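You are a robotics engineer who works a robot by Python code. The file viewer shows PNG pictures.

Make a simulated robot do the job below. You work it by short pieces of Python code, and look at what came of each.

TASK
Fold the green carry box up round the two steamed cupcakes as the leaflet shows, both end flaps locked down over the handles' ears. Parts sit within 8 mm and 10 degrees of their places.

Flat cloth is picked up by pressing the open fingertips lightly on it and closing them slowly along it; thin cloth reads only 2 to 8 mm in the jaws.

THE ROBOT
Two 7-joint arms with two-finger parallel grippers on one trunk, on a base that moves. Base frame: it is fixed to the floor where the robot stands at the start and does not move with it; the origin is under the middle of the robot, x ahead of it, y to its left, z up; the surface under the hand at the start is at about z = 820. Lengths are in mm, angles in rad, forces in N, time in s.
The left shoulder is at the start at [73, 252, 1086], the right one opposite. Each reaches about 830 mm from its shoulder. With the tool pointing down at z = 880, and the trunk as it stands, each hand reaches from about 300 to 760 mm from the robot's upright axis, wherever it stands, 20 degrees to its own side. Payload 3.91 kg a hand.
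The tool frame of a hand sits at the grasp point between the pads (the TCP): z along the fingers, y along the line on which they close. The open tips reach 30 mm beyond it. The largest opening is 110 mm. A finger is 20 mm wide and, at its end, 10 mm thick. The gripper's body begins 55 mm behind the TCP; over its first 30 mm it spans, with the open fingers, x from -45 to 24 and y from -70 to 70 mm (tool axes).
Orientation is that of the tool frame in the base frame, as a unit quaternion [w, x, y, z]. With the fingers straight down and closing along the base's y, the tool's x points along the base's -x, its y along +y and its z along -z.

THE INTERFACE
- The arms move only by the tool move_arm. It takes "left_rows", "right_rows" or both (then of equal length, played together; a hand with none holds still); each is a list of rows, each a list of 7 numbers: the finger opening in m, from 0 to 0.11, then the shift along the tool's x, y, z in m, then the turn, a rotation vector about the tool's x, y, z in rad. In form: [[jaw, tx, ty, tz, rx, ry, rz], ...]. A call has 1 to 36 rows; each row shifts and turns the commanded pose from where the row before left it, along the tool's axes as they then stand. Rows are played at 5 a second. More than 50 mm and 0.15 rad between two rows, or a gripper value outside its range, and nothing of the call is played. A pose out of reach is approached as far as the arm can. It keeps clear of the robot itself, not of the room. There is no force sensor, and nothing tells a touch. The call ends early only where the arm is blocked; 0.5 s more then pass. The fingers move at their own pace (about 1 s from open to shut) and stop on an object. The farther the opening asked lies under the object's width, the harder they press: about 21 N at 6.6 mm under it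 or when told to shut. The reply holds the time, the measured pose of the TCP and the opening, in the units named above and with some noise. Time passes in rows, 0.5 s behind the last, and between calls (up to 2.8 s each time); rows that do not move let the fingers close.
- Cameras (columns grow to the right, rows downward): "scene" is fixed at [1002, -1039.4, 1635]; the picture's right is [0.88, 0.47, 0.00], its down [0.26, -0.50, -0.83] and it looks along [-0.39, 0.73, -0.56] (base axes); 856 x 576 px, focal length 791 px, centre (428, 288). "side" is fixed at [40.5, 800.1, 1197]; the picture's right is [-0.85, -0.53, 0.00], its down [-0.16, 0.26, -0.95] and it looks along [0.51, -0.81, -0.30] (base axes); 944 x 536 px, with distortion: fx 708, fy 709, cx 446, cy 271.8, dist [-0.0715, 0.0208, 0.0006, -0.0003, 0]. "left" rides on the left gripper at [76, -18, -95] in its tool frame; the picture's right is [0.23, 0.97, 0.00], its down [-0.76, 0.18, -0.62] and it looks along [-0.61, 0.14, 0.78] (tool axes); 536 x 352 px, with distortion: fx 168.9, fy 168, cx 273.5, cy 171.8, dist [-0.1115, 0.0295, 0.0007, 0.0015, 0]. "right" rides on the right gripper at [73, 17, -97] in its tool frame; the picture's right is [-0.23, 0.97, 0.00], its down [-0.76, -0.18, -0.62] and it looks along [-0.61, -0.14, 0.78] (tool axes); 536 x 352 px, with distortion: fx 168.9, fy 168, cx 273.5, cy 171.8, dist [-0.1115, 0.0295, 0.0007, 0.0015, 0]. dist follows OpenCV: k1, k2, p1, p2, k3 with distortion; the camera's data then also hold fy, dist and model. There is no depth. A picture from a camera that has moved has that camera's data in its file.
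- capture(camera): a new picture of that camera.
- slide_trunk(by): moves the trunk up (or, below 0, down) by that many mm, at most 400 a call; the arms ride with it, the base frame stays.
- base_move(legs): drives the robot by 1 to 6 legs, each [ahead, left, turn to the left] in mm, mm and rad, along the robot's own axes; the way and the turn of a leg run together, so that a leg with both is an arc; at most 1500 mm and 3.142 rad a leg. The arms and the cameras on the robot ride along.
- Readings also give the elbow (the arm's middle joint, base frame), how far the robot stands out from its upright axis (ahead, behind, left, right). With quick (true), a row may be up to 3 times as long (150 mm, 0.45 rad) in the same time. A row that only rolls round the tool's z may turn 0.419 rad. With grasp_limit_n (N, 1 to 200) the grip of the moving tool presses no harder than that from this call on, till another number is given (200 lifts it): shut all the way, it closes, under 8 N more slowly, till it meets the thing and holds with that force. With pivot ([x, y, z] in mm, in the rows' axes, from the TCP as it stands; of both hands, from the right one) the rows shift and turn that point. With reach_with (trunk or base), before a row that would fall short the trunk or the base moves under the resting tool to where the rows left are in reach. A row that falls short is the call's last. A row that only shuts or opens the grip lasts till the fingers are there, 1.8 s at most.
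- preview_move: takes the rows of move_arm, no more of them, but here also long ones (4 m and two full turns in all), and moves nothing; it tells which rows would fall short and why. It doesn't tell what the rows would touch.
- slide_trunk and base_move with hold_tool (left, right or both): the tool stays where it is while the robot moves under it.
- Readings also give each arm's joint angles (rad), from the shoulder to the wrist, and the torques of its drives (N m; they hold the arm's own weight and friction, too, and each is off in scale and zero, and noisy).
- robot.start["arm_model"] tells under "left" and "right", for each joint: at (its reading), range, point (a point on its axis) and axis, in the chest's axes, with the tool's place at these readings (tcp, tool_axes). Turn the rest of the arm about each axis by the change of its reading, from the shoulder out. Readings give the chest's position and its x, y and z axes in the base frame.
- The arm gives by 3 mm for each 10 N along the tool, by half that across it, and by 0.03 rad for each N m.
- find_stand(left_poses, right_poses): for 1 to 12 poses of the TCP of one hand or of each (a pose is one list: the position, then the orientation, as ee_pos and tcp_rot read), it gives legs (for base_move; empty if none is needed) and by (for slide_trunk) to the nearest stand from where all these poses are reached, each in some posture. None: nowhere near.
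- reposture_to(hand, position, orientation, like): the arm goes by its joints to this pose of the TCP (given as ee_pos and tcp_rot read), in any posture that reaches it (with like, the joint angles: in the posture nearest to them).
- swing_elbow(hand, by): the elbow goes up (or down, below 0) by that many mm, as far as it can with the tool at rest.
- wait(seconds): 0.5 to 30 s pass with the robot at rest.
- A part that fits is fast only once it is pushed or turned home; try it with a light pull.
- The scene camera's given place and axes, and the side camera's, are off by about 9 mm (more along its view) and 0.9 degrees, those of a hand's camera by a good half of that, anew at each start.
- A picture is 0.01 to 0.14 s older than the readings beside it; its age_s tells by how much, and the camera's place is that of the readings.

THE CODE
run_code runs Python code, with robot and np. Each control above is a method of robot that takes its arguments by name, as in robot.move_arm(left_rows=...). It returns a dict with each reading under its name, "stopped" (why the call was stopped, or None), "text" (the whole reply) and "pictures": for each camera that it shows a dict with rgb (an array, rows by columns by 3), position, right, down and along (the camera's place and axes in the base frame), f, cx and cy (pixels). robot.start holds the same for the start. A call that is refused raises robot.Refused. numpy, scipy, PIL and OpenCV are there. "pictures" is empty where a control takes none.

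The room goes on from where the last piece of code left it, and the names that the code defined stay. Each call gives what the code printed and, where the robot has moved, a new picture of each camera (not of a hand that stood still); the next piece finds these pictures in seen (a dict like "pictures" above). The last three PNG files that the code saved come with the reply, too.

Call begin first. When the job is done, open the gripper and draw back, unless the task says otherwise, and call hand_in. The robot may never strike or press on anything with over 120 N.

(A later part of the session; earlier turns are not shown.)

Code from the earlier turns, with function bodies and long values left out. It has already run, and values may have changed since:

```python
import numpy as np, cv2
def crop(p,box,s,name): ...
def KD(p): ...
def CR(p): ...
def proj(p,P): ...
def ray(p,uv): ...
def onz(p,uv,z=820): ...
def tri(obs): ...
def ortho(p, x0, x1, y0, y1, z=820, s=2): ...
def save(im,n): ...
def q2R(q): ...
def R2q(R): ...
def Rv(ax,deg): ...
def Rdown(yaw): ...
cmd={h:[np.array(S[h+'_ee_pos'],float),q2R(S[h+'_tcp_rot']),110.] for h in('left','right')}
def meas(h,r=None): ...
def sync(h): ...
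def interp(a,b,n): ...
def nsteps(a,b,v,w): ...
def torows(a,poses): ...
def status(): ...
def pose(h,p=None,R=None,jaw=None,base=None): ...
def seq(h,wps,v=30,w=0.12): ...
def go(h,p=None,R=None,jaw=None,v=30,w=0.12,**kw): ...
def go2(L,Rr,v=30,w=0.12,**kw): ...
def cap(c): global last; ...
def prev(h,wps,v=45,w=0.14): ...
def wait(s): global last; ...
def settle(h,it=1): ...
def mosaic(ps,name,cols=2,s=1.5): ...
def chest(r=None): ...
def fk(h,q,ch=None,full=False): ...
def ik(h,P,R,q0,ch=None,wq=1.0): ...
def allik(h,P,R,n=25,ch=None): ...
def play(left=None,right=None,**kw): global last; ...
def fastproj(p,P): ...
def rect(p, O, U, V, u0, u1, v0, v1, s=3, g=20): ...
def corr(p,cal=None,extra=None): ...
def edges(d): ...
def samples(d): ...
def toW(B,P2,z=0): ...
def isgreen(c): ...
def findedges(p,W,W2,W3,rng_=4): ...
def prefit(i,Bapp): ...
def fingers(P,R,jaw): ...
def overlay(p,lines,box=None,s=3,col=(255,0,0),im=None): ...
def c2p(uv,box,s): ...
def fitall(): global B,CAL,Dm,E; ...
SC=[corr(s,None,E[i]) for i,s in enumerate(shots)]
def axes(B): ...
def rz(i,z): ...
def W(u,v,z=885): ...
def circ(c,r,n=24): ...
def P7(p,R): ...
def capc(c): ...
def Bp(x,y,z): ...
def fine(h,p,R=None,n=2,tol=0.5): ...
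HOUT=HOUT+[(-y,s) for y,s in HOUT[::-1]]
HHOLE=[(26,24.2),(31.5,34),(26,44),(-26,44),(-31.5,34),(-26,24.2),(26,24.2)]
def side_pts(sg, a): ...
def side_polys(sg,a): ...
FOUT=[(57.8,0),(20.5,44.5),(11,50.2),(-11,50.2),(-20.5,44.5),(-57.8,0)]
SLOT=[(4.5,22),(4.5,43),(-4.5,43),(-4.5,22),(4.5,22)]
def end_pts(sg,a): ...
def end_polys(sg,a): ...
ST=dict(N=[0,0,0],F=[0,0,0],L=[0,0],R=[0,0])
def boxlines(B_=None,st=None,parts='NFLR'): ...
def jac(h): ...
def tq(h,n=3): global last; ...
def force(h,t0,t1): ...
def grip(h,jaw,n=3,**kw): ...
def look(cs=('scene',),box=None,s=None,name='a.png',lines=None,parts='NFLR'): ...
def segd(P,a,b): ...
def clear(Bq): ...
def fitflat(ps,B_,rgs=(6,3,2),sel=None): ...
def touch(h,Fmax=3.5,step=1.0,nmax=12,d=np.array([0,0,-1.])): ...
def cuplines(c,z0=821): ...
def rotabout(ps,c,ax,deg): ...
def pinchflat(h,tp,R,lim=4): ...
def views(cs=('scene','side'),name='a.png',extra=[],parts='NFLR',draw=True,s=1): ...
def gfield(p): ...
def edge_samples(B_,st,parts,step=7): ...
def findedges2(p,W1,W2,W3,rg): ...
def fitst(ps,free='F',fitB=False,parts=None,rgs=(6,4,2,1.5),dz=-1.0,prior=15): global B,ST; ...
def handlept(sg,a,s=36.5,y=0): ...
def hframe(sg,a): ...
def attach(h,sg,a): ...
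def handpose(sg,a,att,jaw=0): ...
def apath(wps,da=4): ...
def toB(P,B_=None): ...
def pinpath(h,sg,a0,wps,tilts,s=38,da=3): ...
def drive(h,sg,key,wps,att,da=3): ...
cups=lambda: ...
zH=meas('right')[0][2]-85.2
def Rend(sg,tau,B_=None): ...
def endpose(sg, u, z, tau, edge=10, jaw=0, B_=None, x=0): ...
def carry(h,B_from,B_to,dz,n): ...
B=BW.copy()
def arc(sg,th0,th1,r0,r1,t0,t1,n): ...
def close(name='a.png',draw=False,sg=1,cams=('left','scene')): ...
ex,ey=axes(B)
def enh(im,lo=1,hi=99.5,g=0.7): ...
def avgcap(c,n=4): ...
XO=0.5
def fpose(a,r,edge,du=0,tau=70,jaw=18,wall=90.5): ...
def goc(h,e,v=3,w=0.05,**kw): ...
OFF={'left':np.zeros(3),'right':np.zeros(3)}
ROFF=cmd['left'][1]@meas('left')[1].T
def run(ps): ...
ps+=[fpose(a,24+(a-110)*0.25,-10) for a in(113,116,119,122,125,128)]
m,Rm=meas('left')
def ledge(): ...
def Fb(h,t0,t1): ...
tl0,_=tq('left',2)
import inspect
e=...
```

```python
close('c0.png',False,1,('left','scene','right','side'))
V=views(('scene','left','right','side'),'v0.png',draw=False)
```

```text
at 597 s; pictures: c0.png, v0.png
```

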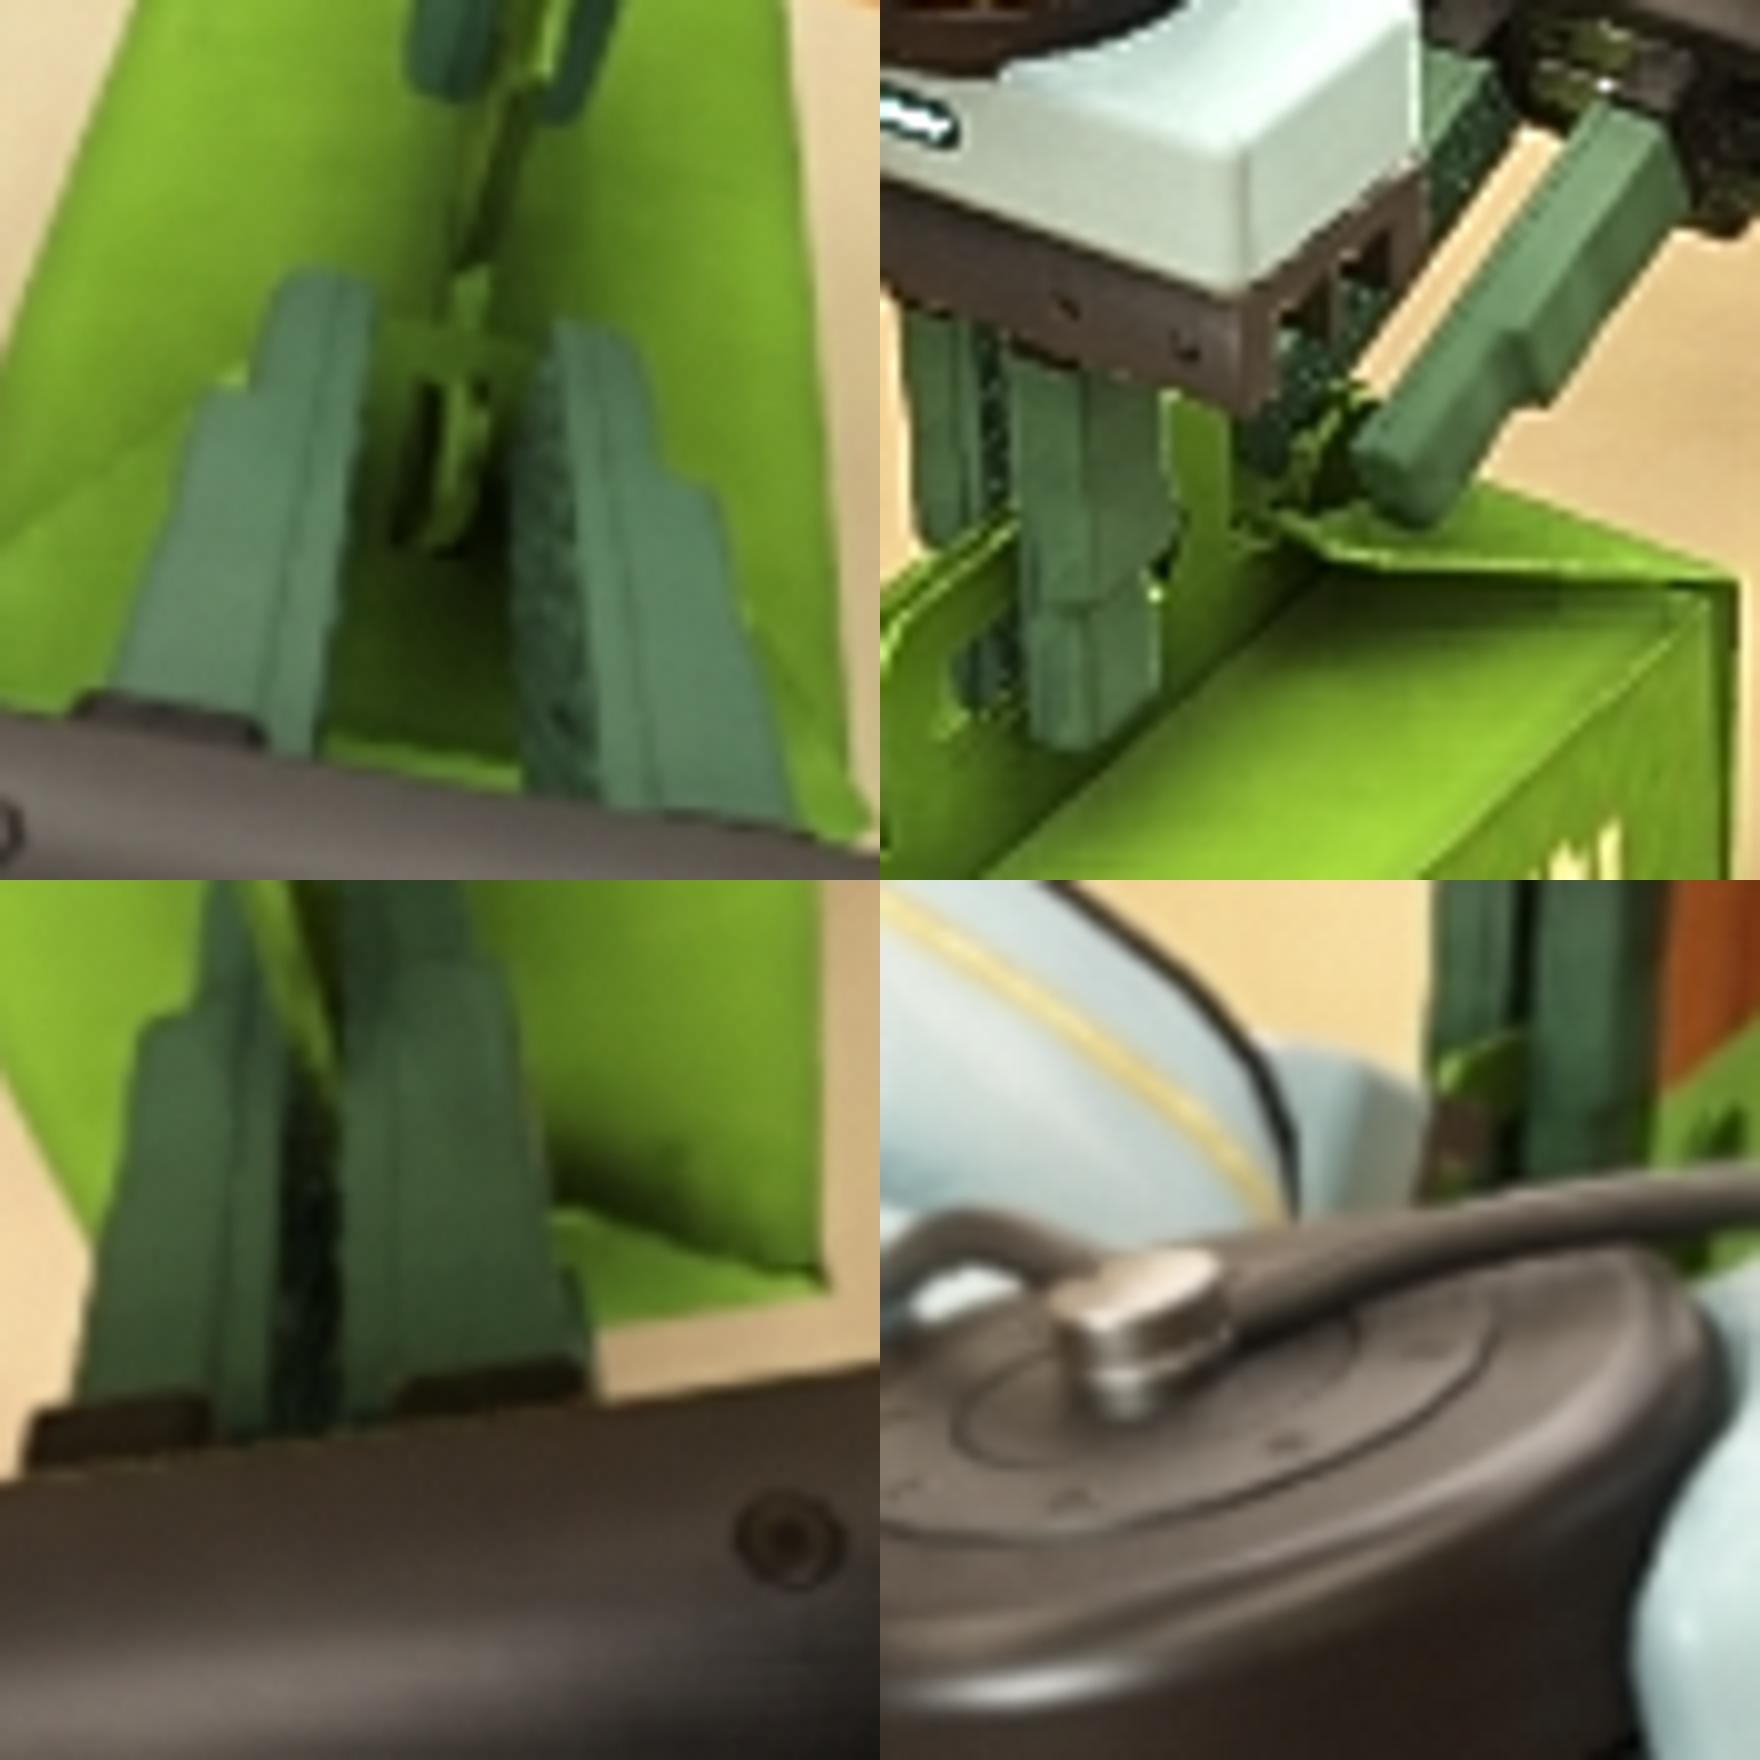

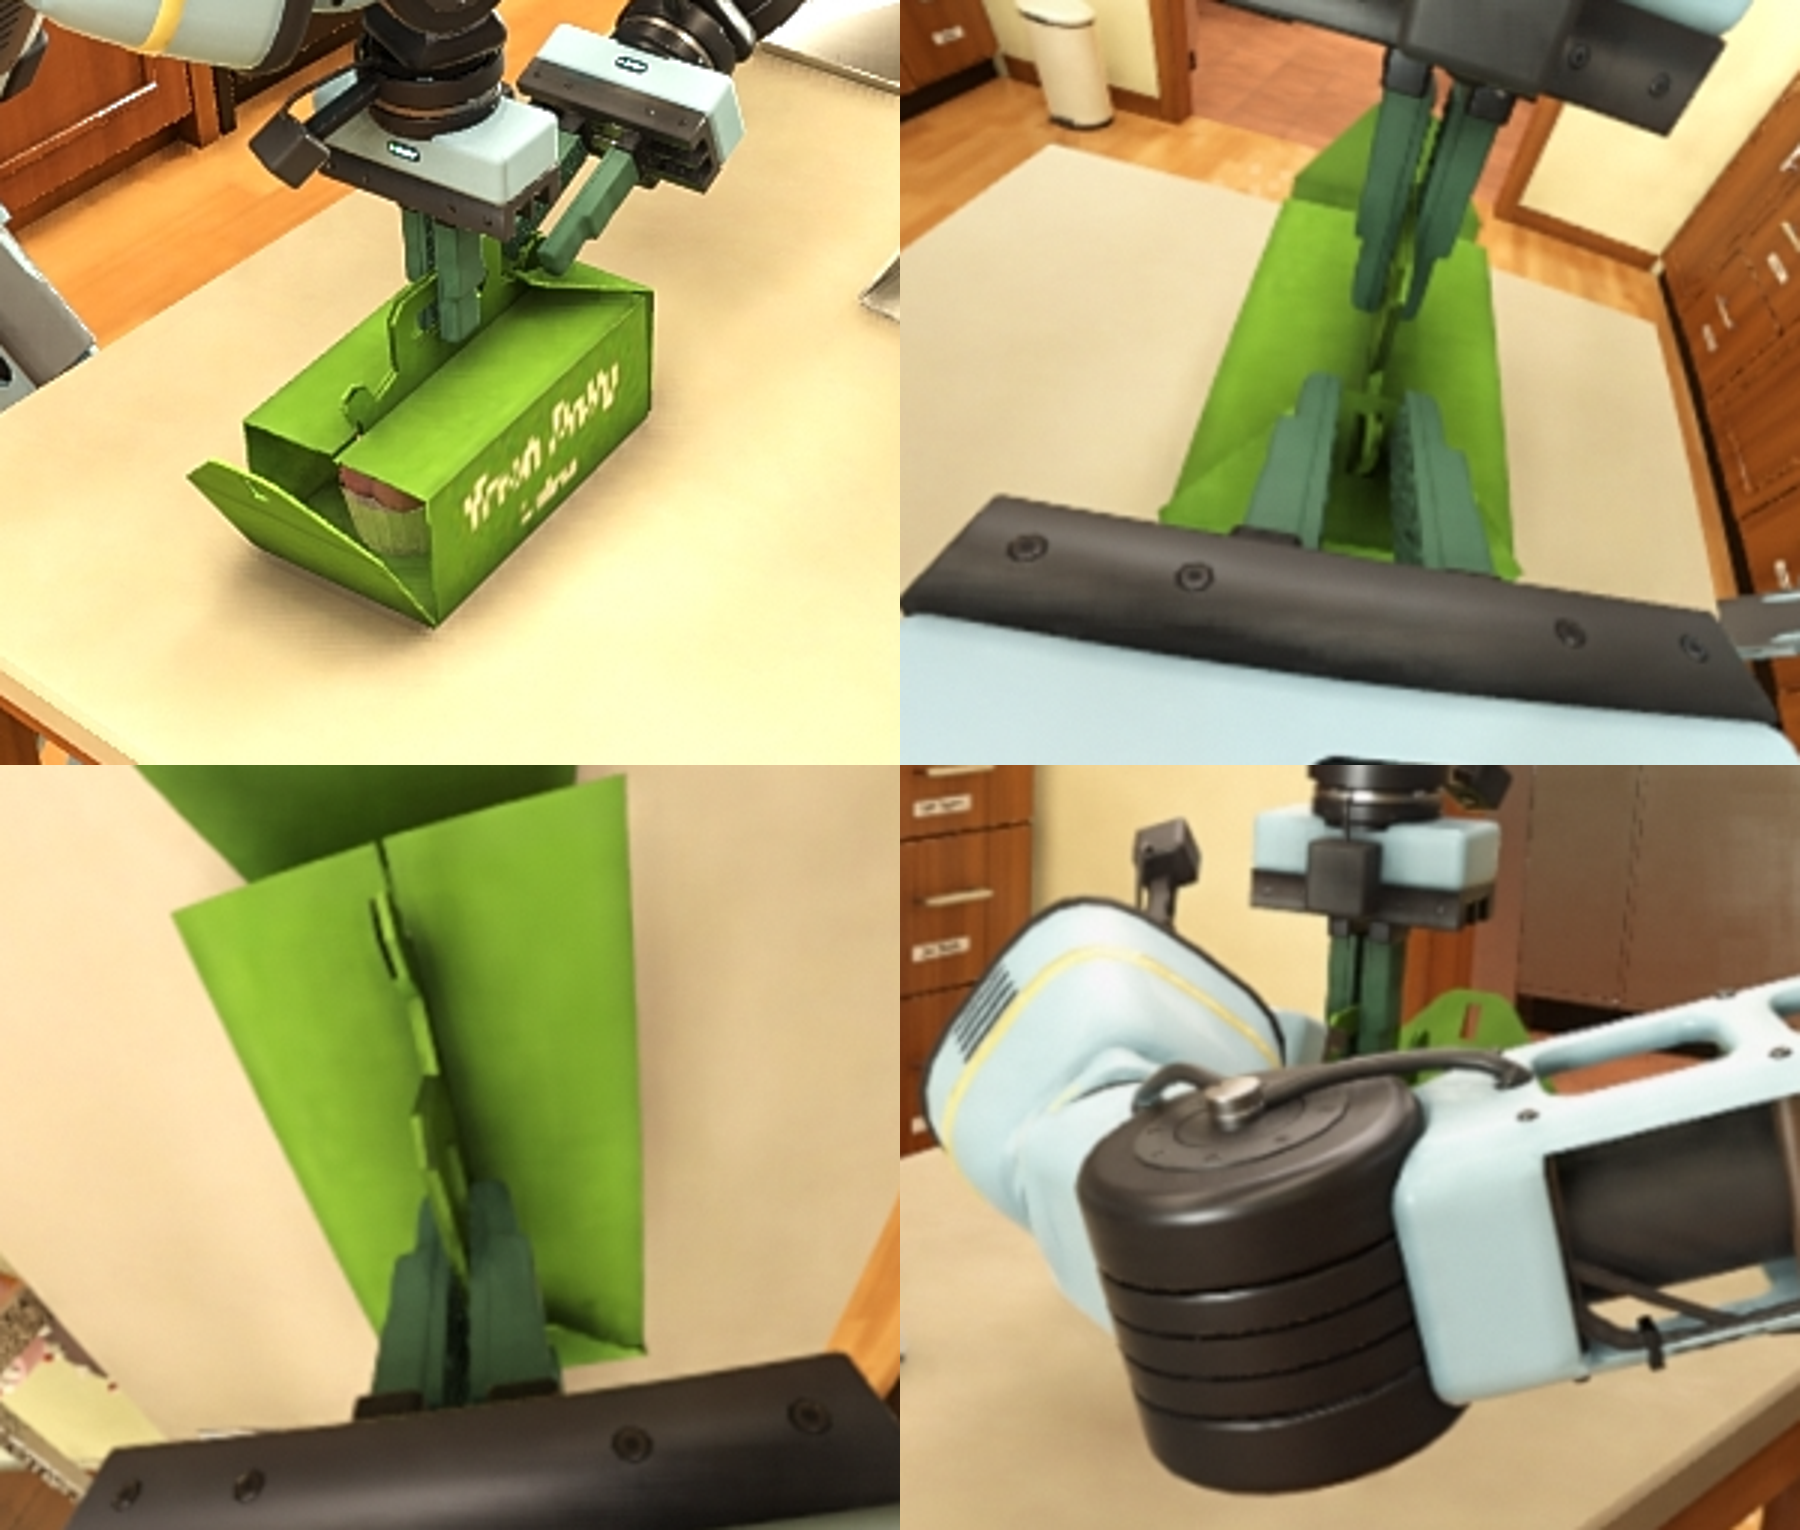

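```python
for du in (0,-1.5,-3):
    run([fpose(159,30,-10,du=du)]); wait(0.5)
    t1=tq('left',3)
    print(du, ledge(), Fb('left',tl0,t1), meas('right')[0][2]-zH)
close('c0.png',False,1,('left','scene'))
close('c1.png',True,1,('left','scene'))
```

```text
Traceback (most recent call last):
  File "code72", line 4, in <module>
    print(du, ledge(), Fb('left',tl0,t1), meas('right')[0][2]-zH)
                       ~~^^^^^^^^^^^^^^^
  File "code69", line 4, in Fb
    def Fb(h,t0,t1): return force(h,t0,t1)@Rv([0,0,1],B[3])
                            ~~~~~^^^^^^^^^
  File "code20", line 12, in force
    def force(h,t0,t1): return -np.linalg.lstsq(jac(h).T,t1-t0,rcond=None)[0]
                                                         ~~^~~
ValueError: setting an array element with a sequence. The requested array has an inhomogeneous shape after 1 dimensions. The detected shape was (2,) + inhomogeneous part.
at 599 s; pictures: scene, side
```

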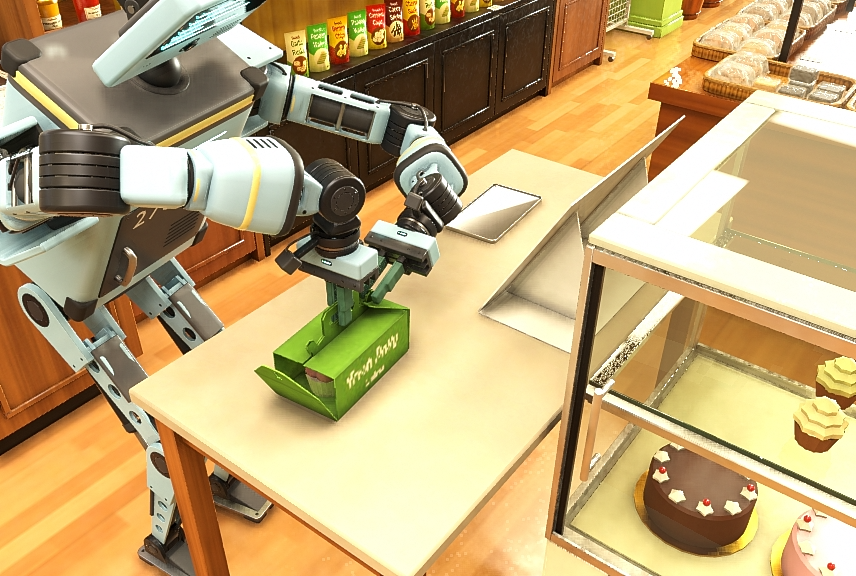

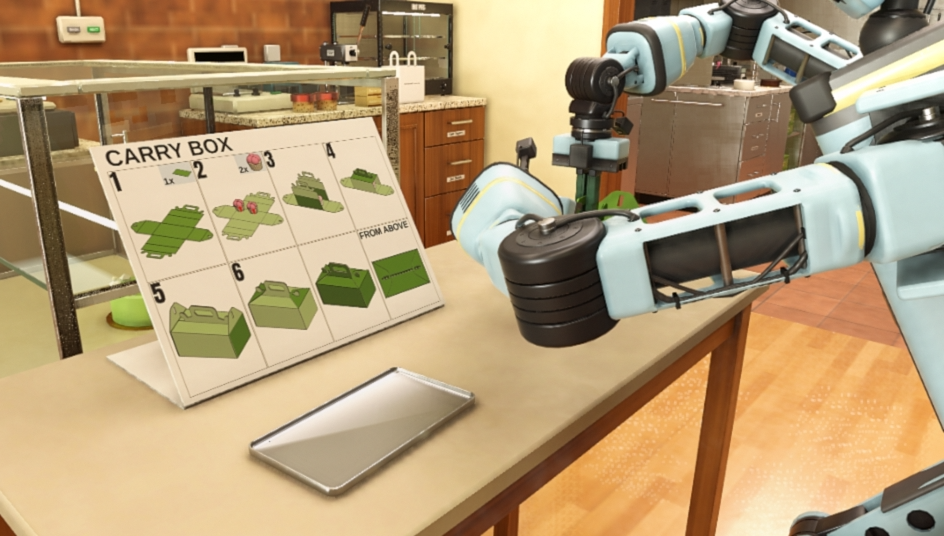

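```python
def rep(tag=''):
    t1,_=tq('left',2)
    print(tag,'edge',ledge(),'F',Fb('left',tl0,t1),'hinge',round(meas('right')[0][2]-zH,1),'holder',toB(meas('right')[0]))
rep(0)
for du in (-1.5,-3):
    run([fpose(159,30,-10,du=du)]); rep(du)
close('c0.png',False,1,('left','scene'))
close('c1.png',True,1,('left','scene'))
```

```text
0 edge [ 1.2 68.8 94.7] F [ 2.1 -2.3  4. ] hinge 79.6 holder [ -0.4   1.7 129. ]
-1.5 edge [ 1.4 65.1 96.6] F [ 1.6 -1.2  4.4] hinge 79.6 holder [ -0.4   1.7 129. ]
-3 edge [ 0.3 65.4 96.6] F [ 2.  -2.4  4.6] hinge 79.6 holder [ -0.4   1.7 129. ]
at 603 s; pictures: scene, side, c0.png, c1.png
```

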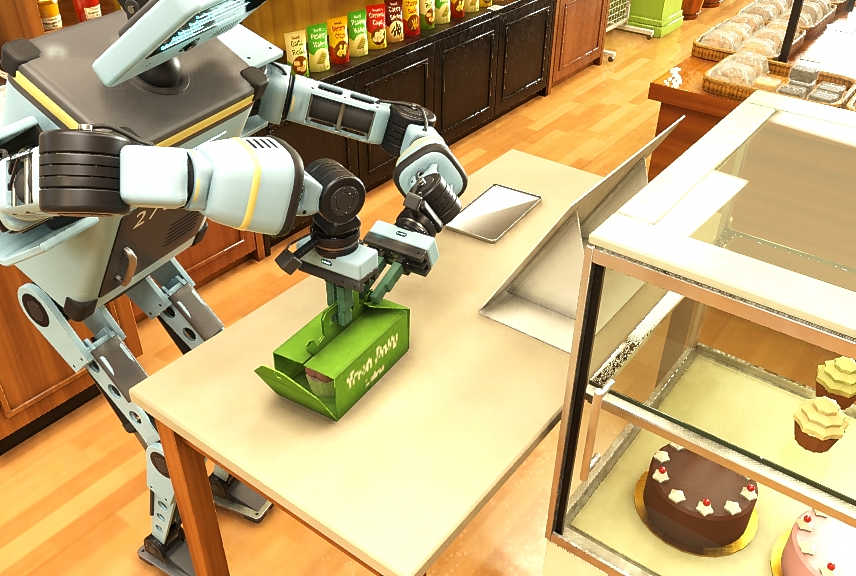

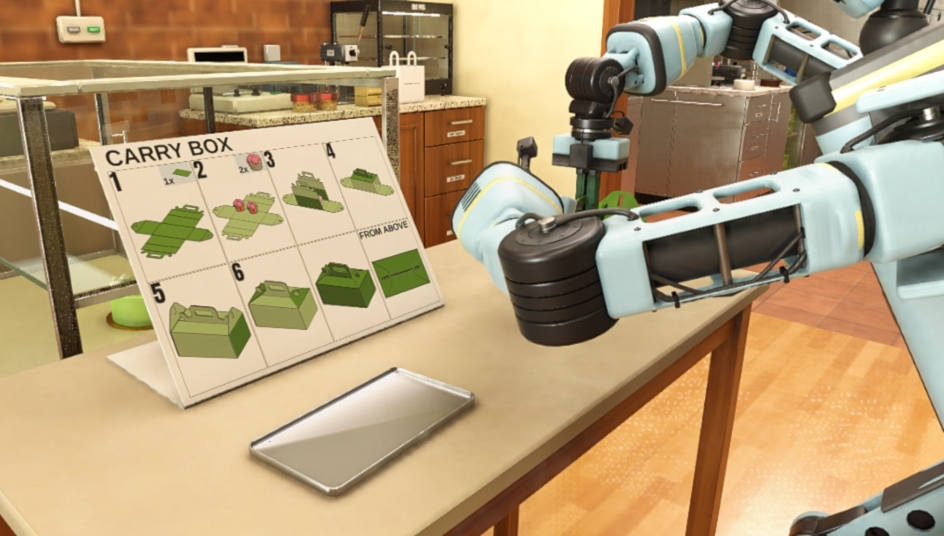

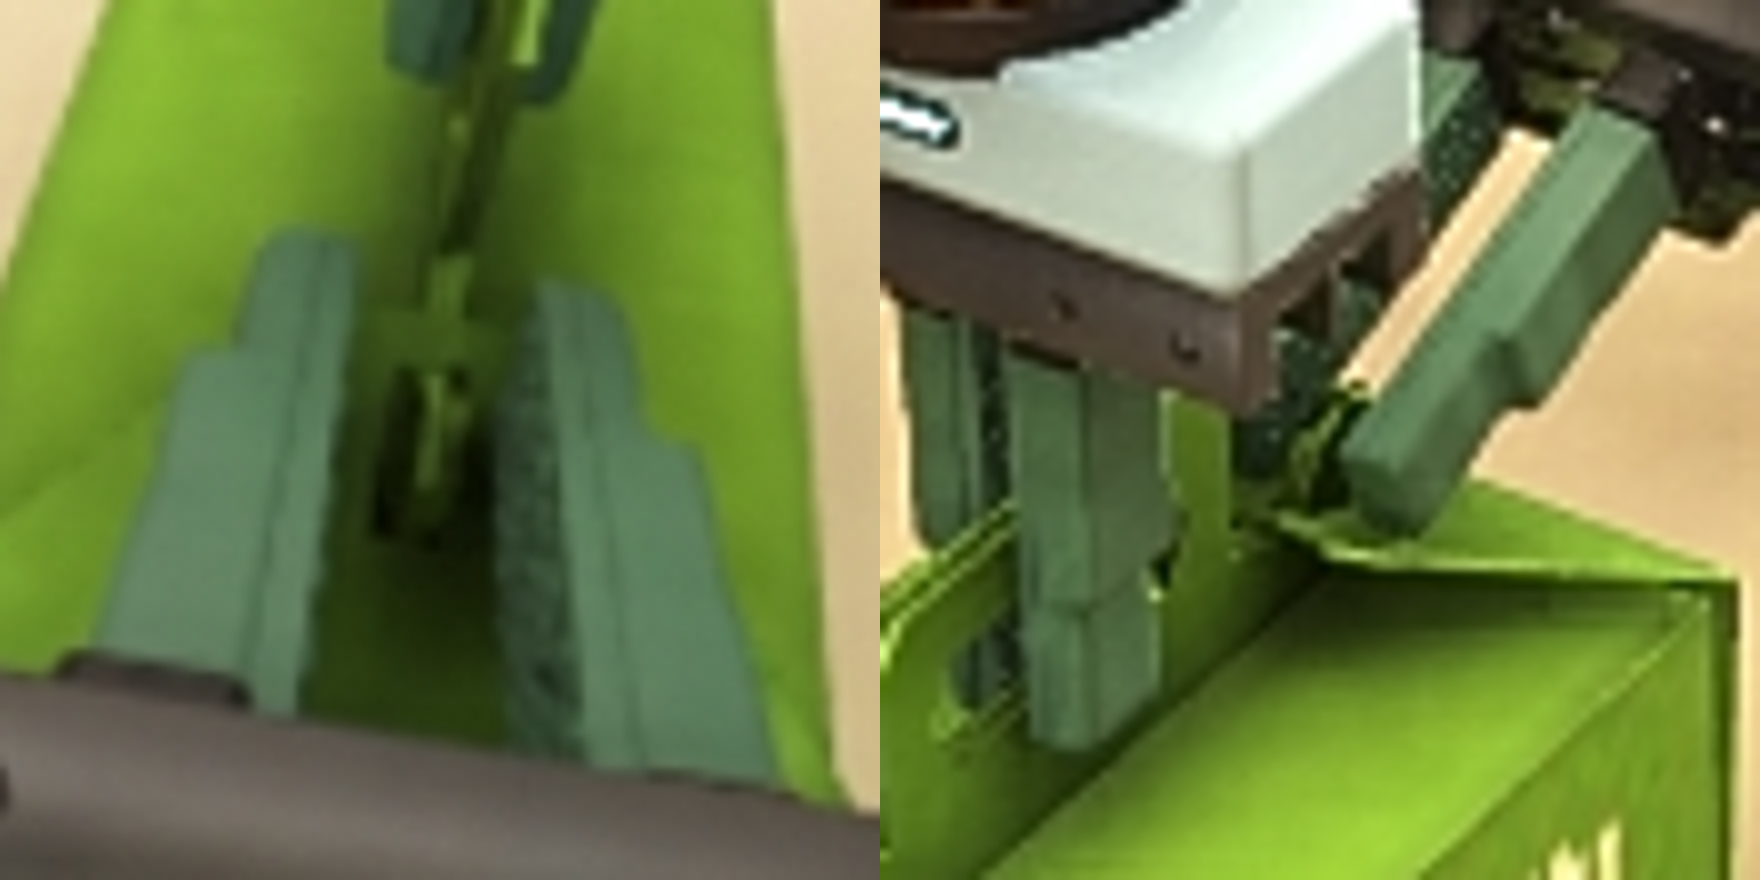

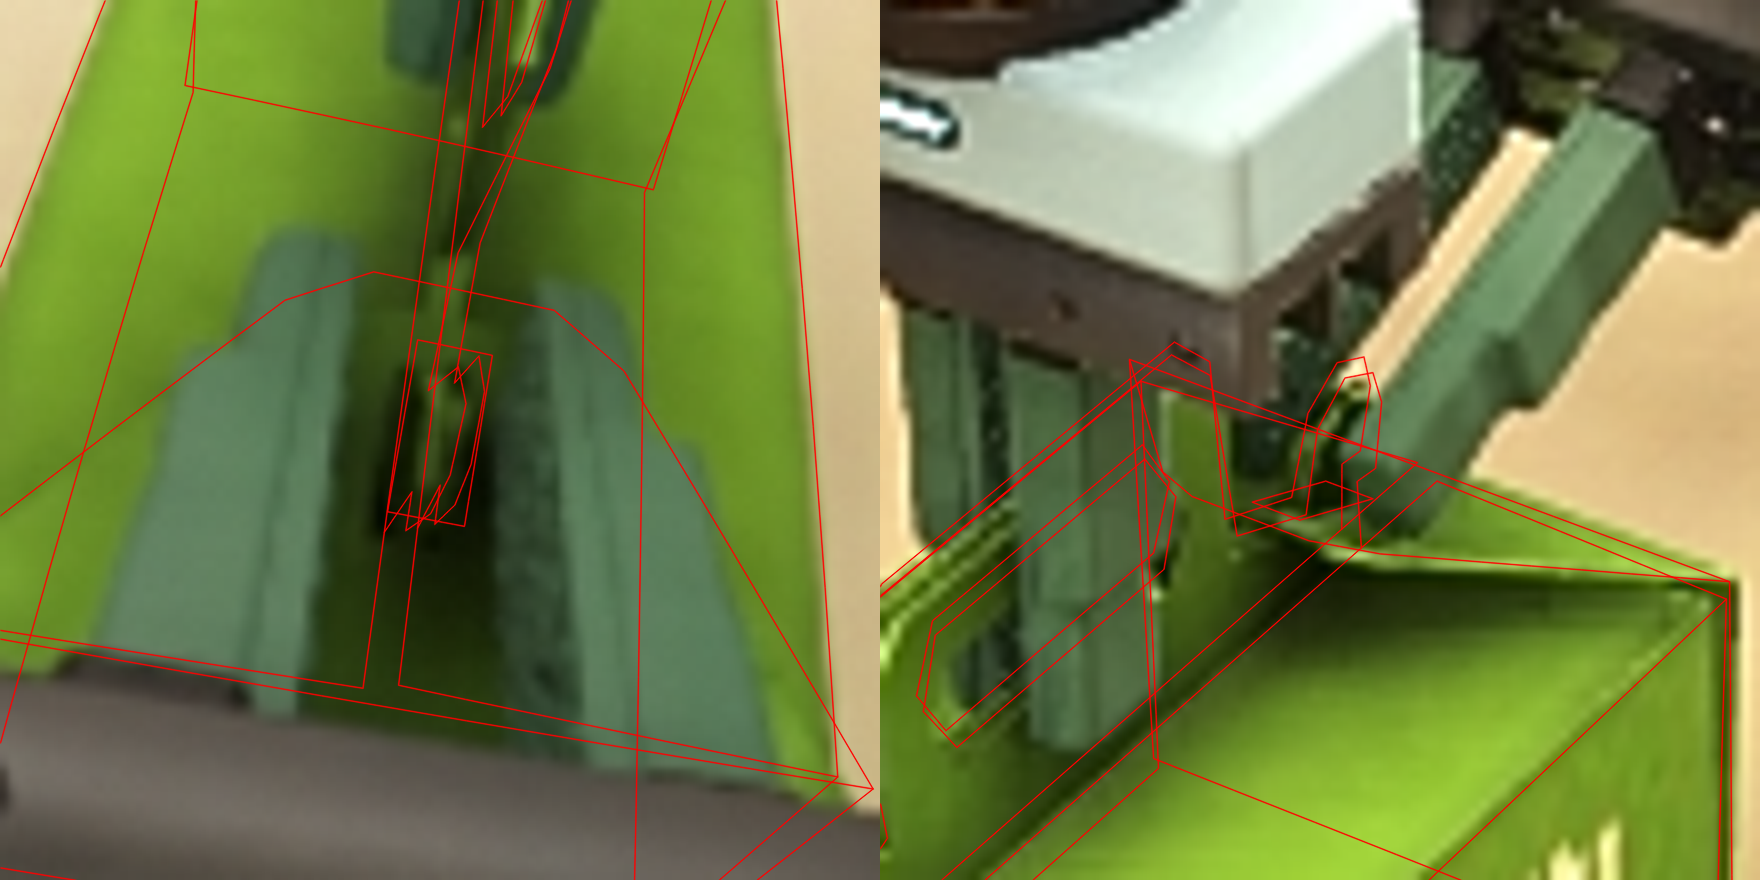

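```python
ims=[]
def crop(c,hw,s,sg=1,pt=None):
    p=capc(c); u=fastproj(p,Bp(0,sg*72,100) if pt is None else pt)[0]; H,W_=p['rgb'].shape[:2]
    x0=int(np.clip(u[0]-hw,0,W_-2*hw)); y0=int(np.clip(u[1]-hw,0,H-2*hw))
    return overlay(p,[],(x0,y0,x0+2*hw,y0+2*hw),s)
for dz in (3,3,3):
    go('left',cmd['left'][0]+[0,0,dz]); rep(dz)
    ims.append(np.vstack([crop('left',50,6),crop('scene',50,6)]))
save(np.hstack(ims),'c0.png')
```

```text
3 edge [ 0.8 63.9 97.5] F [ 1.9 -3.4  1.5] hinge 79.7 holder [ -0.3   1.8 129.1]
3 edge [  1.1  63.7 100.4] F [ 1.  -3.4 -1.7] hinge 80.1 holder [ -0.3   2.  129.5]
3 edge [  2.4  64.4 102.4] F [ 1.4 -4.  -0.4] hinge 80.2 holder [ -0.3   2.  129.6]
at 607 s; pictures: scene, left, side, c0.png
```

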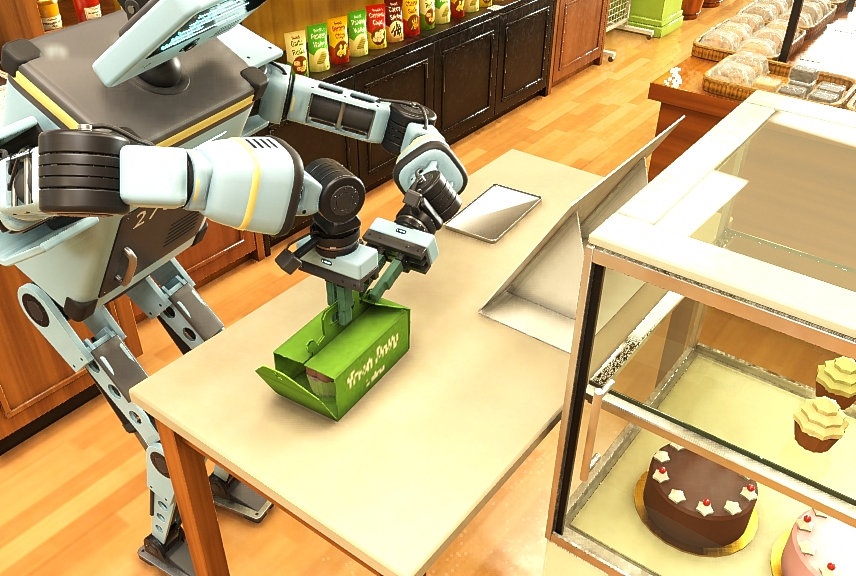

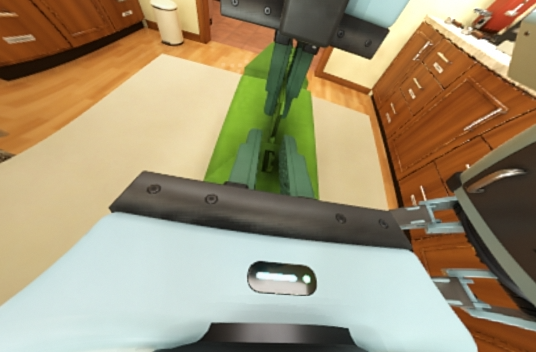

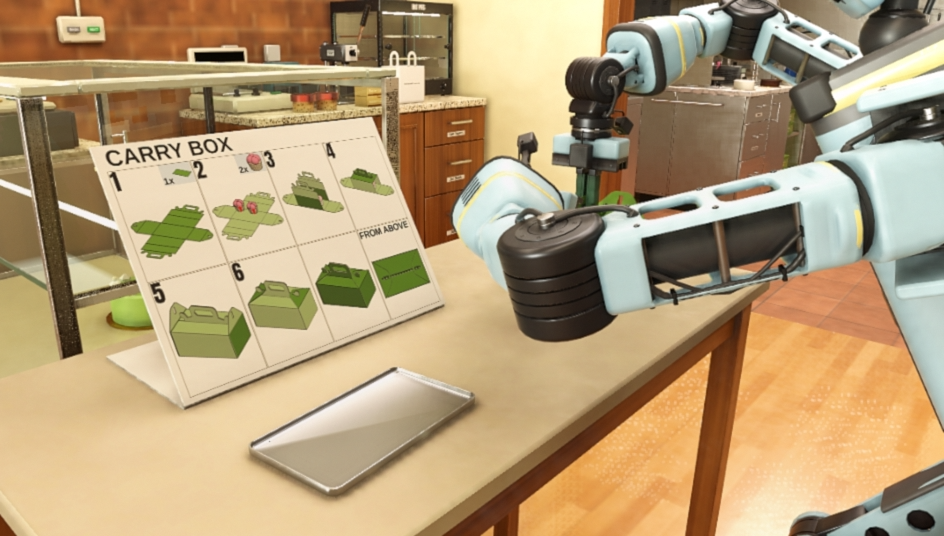

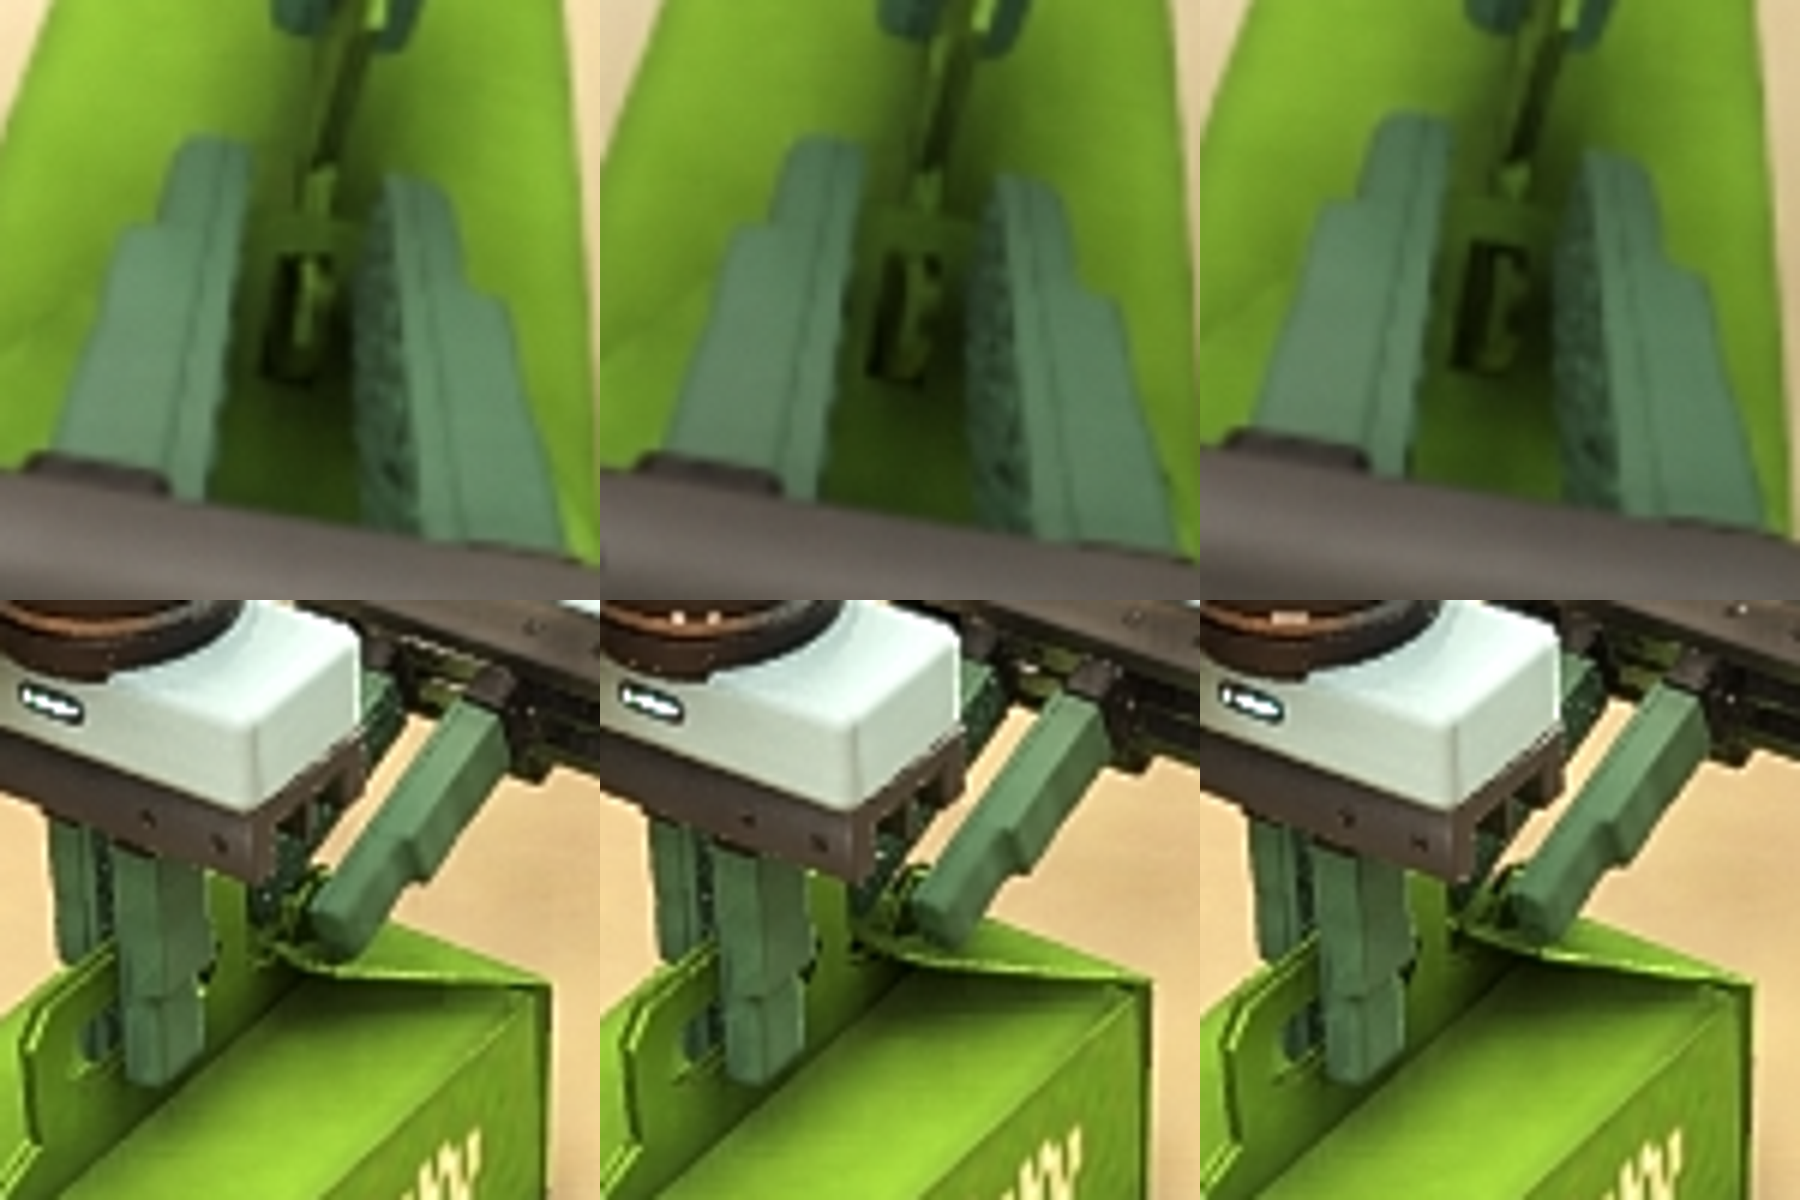

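```python
ims=[]
for dz in (3,3,4):
    go('left',cmd['left'][0]+[0,0,dz]); rep(dz)
    ims.append(np.vstack([crop('left',50,6),crop('scene',50,6)]))
save(np.hstack(ims),'c0.png')
```

```text
3 edge [  1.9  63.8 105.4] F [-0.5 -2.4 -0.9] hinge 79.7 holder [ -1.7   2.  129.1]
3 edge [ -0.5  63.4 107.6] F [ 1.6 -4.9 -1. ] hinge 80.0 holder [ -1.7   2.1 129.4]
4 edge [  1.3  64.3 111.5] F [ 0.1 -3.5 -1.5] hinge 80.0 holder [ -1.7   2.1 129.4]
at 612 s; pictures: scene, left, side, c0.png
```

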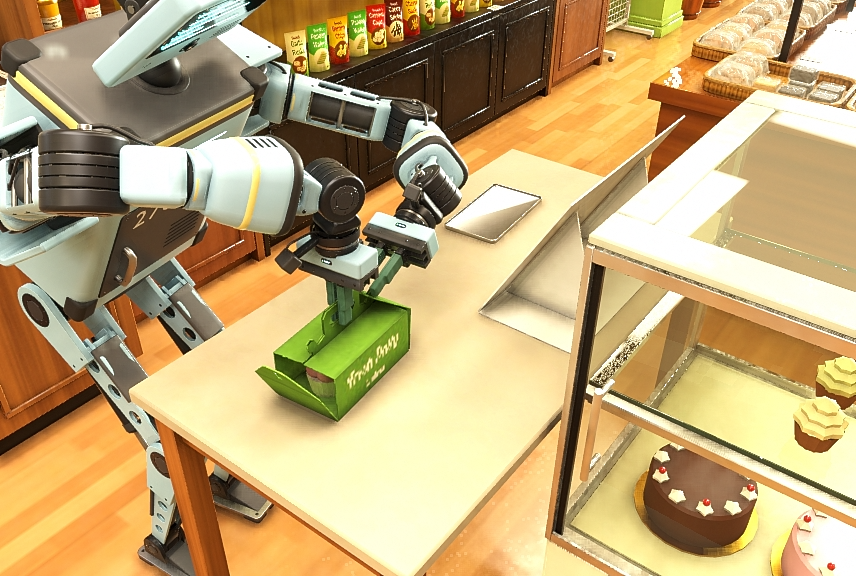

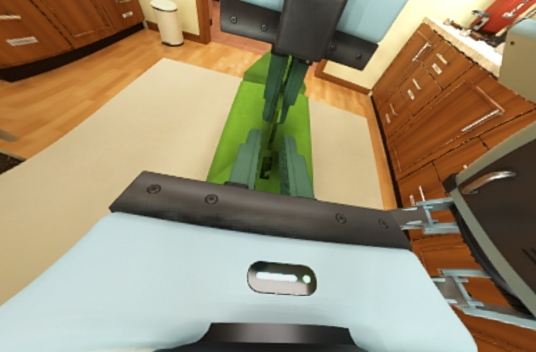

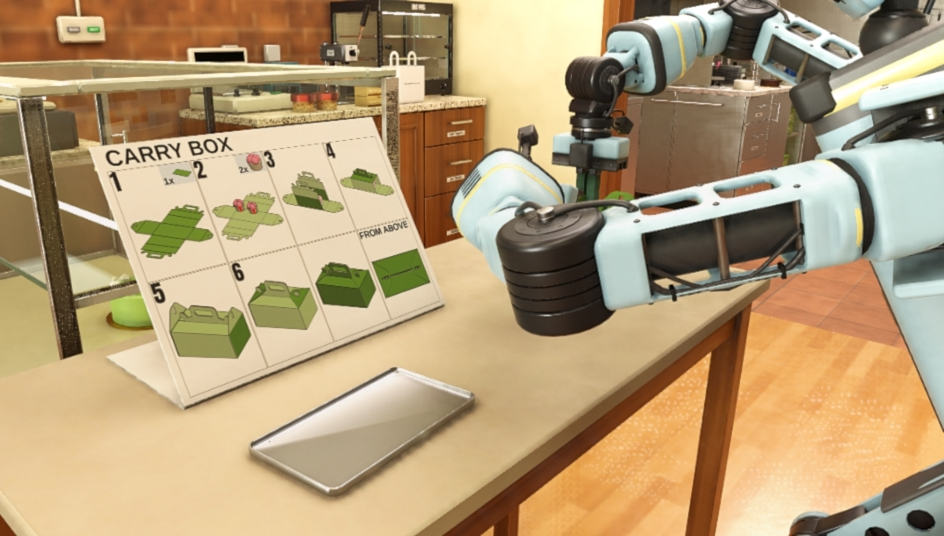

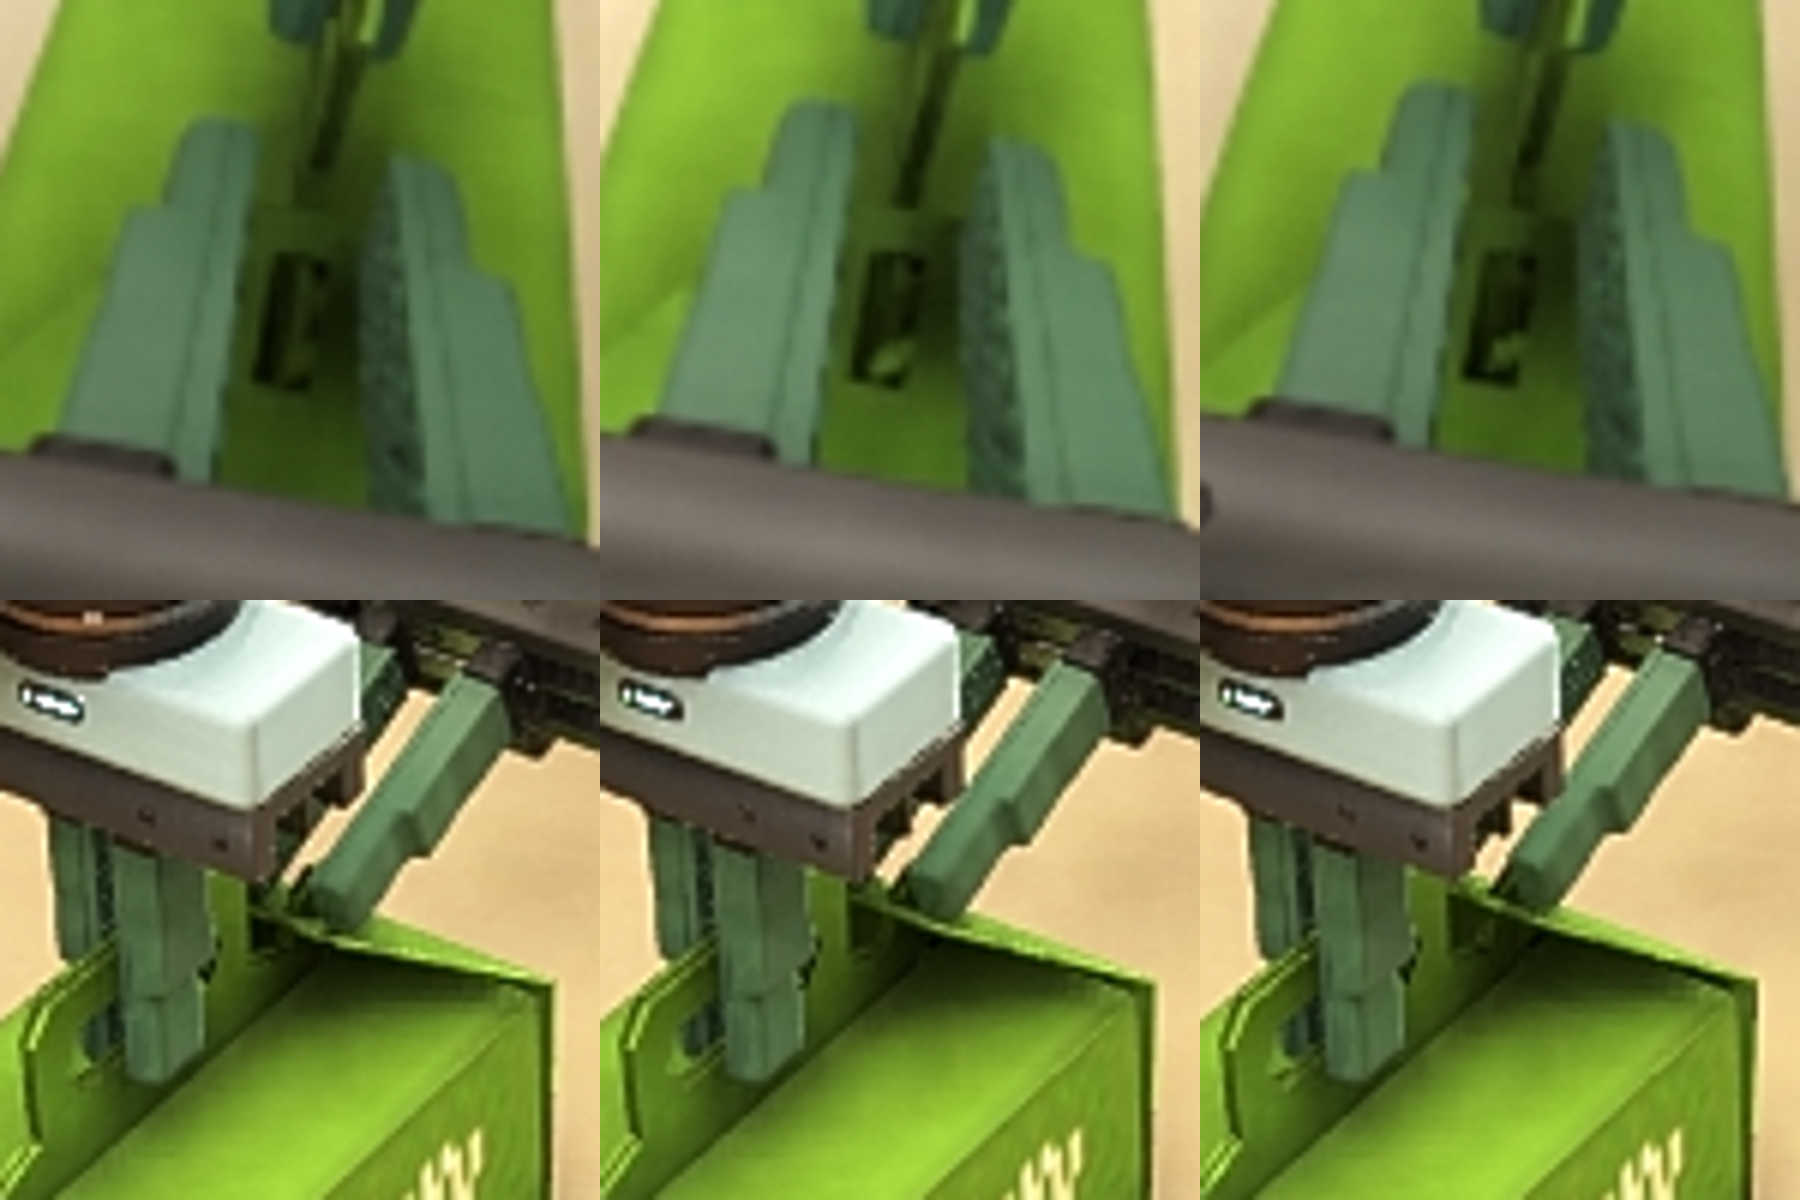

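```python
import os
print(HOUT); print(FOUT); print(SLOT); print(HHOLE)
print(len(os.listdir('pics')), sorted(os.listdir('pics'))[:20])
B0=np.array([548.8,-261.7,820.6,-32.5]); e0x,e0y=axes(B0)
O=B0[:3]+[0,0,1.0]
# which stored shots see the ears/slots closest
for name,pt in [('earN+',(-200,70)),('earN-',(-200,-70)),('earF+',(200,70)),('earF-',(200,-70)),('slot+',(0,210)),('slot-',(0,-210))]:
    P=O+pt[0]*e0x+pt[1]*e0y
    o=[]
    for i,p in enumerate(SC):
        uv=fastproj(p,P)[0]; H,W_=p['rgb'].shape[:2]
        if 5<uv[0]<W_-5 and 5<uv[1]<H-5:
            s1=np.linalg.norm(fastproj(p,P+e0x)[0]-uv); s2=np.linalg.norm(fastproj(p,P+e0y)[0]-uv)
            o.append((round(float(min(s1,s2)),2),i,np.round(uv).tolist()))
    print(name,sorted(o,reverse=True)[:4])
```

```text
[(73, 0), (74.5, 11.5), (79.5, 11), (83.5, 21), (82.5, 27), (75.5, 30), (67, 25.5), (61, 13.3), (44, 19.5), (44, 48.5), (36, 56.7), (-36, 56.7), (-44, 48.5), (-44, 19.5), (-61, 13.3), (-67, 25.5), (-75.5, 30), (-82.5, 27), (-83.5, 21), (-79.5, 11), (-74.5, 11.5), (-73, 0)]
[(57.8, 0), (20.5, 44.5), (11, 50.2), (-11, 50.2), (-20.5, 44.5), (-57.8, 0)]
[(4.5, 22), (4.5, 43), (-4.5, 43), (-4.5, 22), (4.5, 22)]
[(26, 24.2), (31.5, 34), (26, 44), (-26, 44), (-31.5, 34), (-26, 24.2), (26, 24.2)]
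1036 ['000_left.json', '000_left.png', '000_right.json', '000_right.png', '000_scene.json', '000_scene.png', '000_side.json', '000_side.png', '001_left.json', '001_left.png', '001_right.json', '001_right.png', '001_scene.json', '001_scene.png', '001_side.json', '001_side.png', '002_left.json', '002_left.png', '003_right.json', '003_right.png']
earN+ [(0.98, 7, [335.0, 11.0]), (0.81, 11, [245.0, 55.0]), (0.75, 20, [280.0, 90.0]), (0.73, 6, [384.0, 35.0])]
earN- [(1.33, 15, [14.0, 22.0]), (1.26, 14, [16.0, 28.0]), (1.23, 13, [18.0, 30.0]), (0.84, 7, [211.0, 44.0])]
earF+ [(0.62, 2, [518.0, 453.0]), (0.52, 9, [335.0, 165.0]), (0.35, 8, [336.0, 193.0]), (0.34, 10, [279.0, 223.0])]
earF- [(0.64, 2, [430.0, 491.0]), (0.49, 9, [246.0, 179.0]), (0.38, 10, [230.0, 194.0]), (0.34, 8, [265.0, 203.0])]
slot+ [(1.02, 8, [456.0, 59.0]), (0.54, 11, [403.0, 107.0]), (0.53, 7, [417.0, 148.0]), (0.48, 2, [518.0, 343.0])]
slot- [(0.89, 10, [235.0, 49.0]), (0.82, 9, [70.0, 65.0]), (0.59, 6, [150.0, 111.0]), (0.57, 18, [20.0, 133.0])]
at 612 s; pictures: none, as the robot has not moved
```

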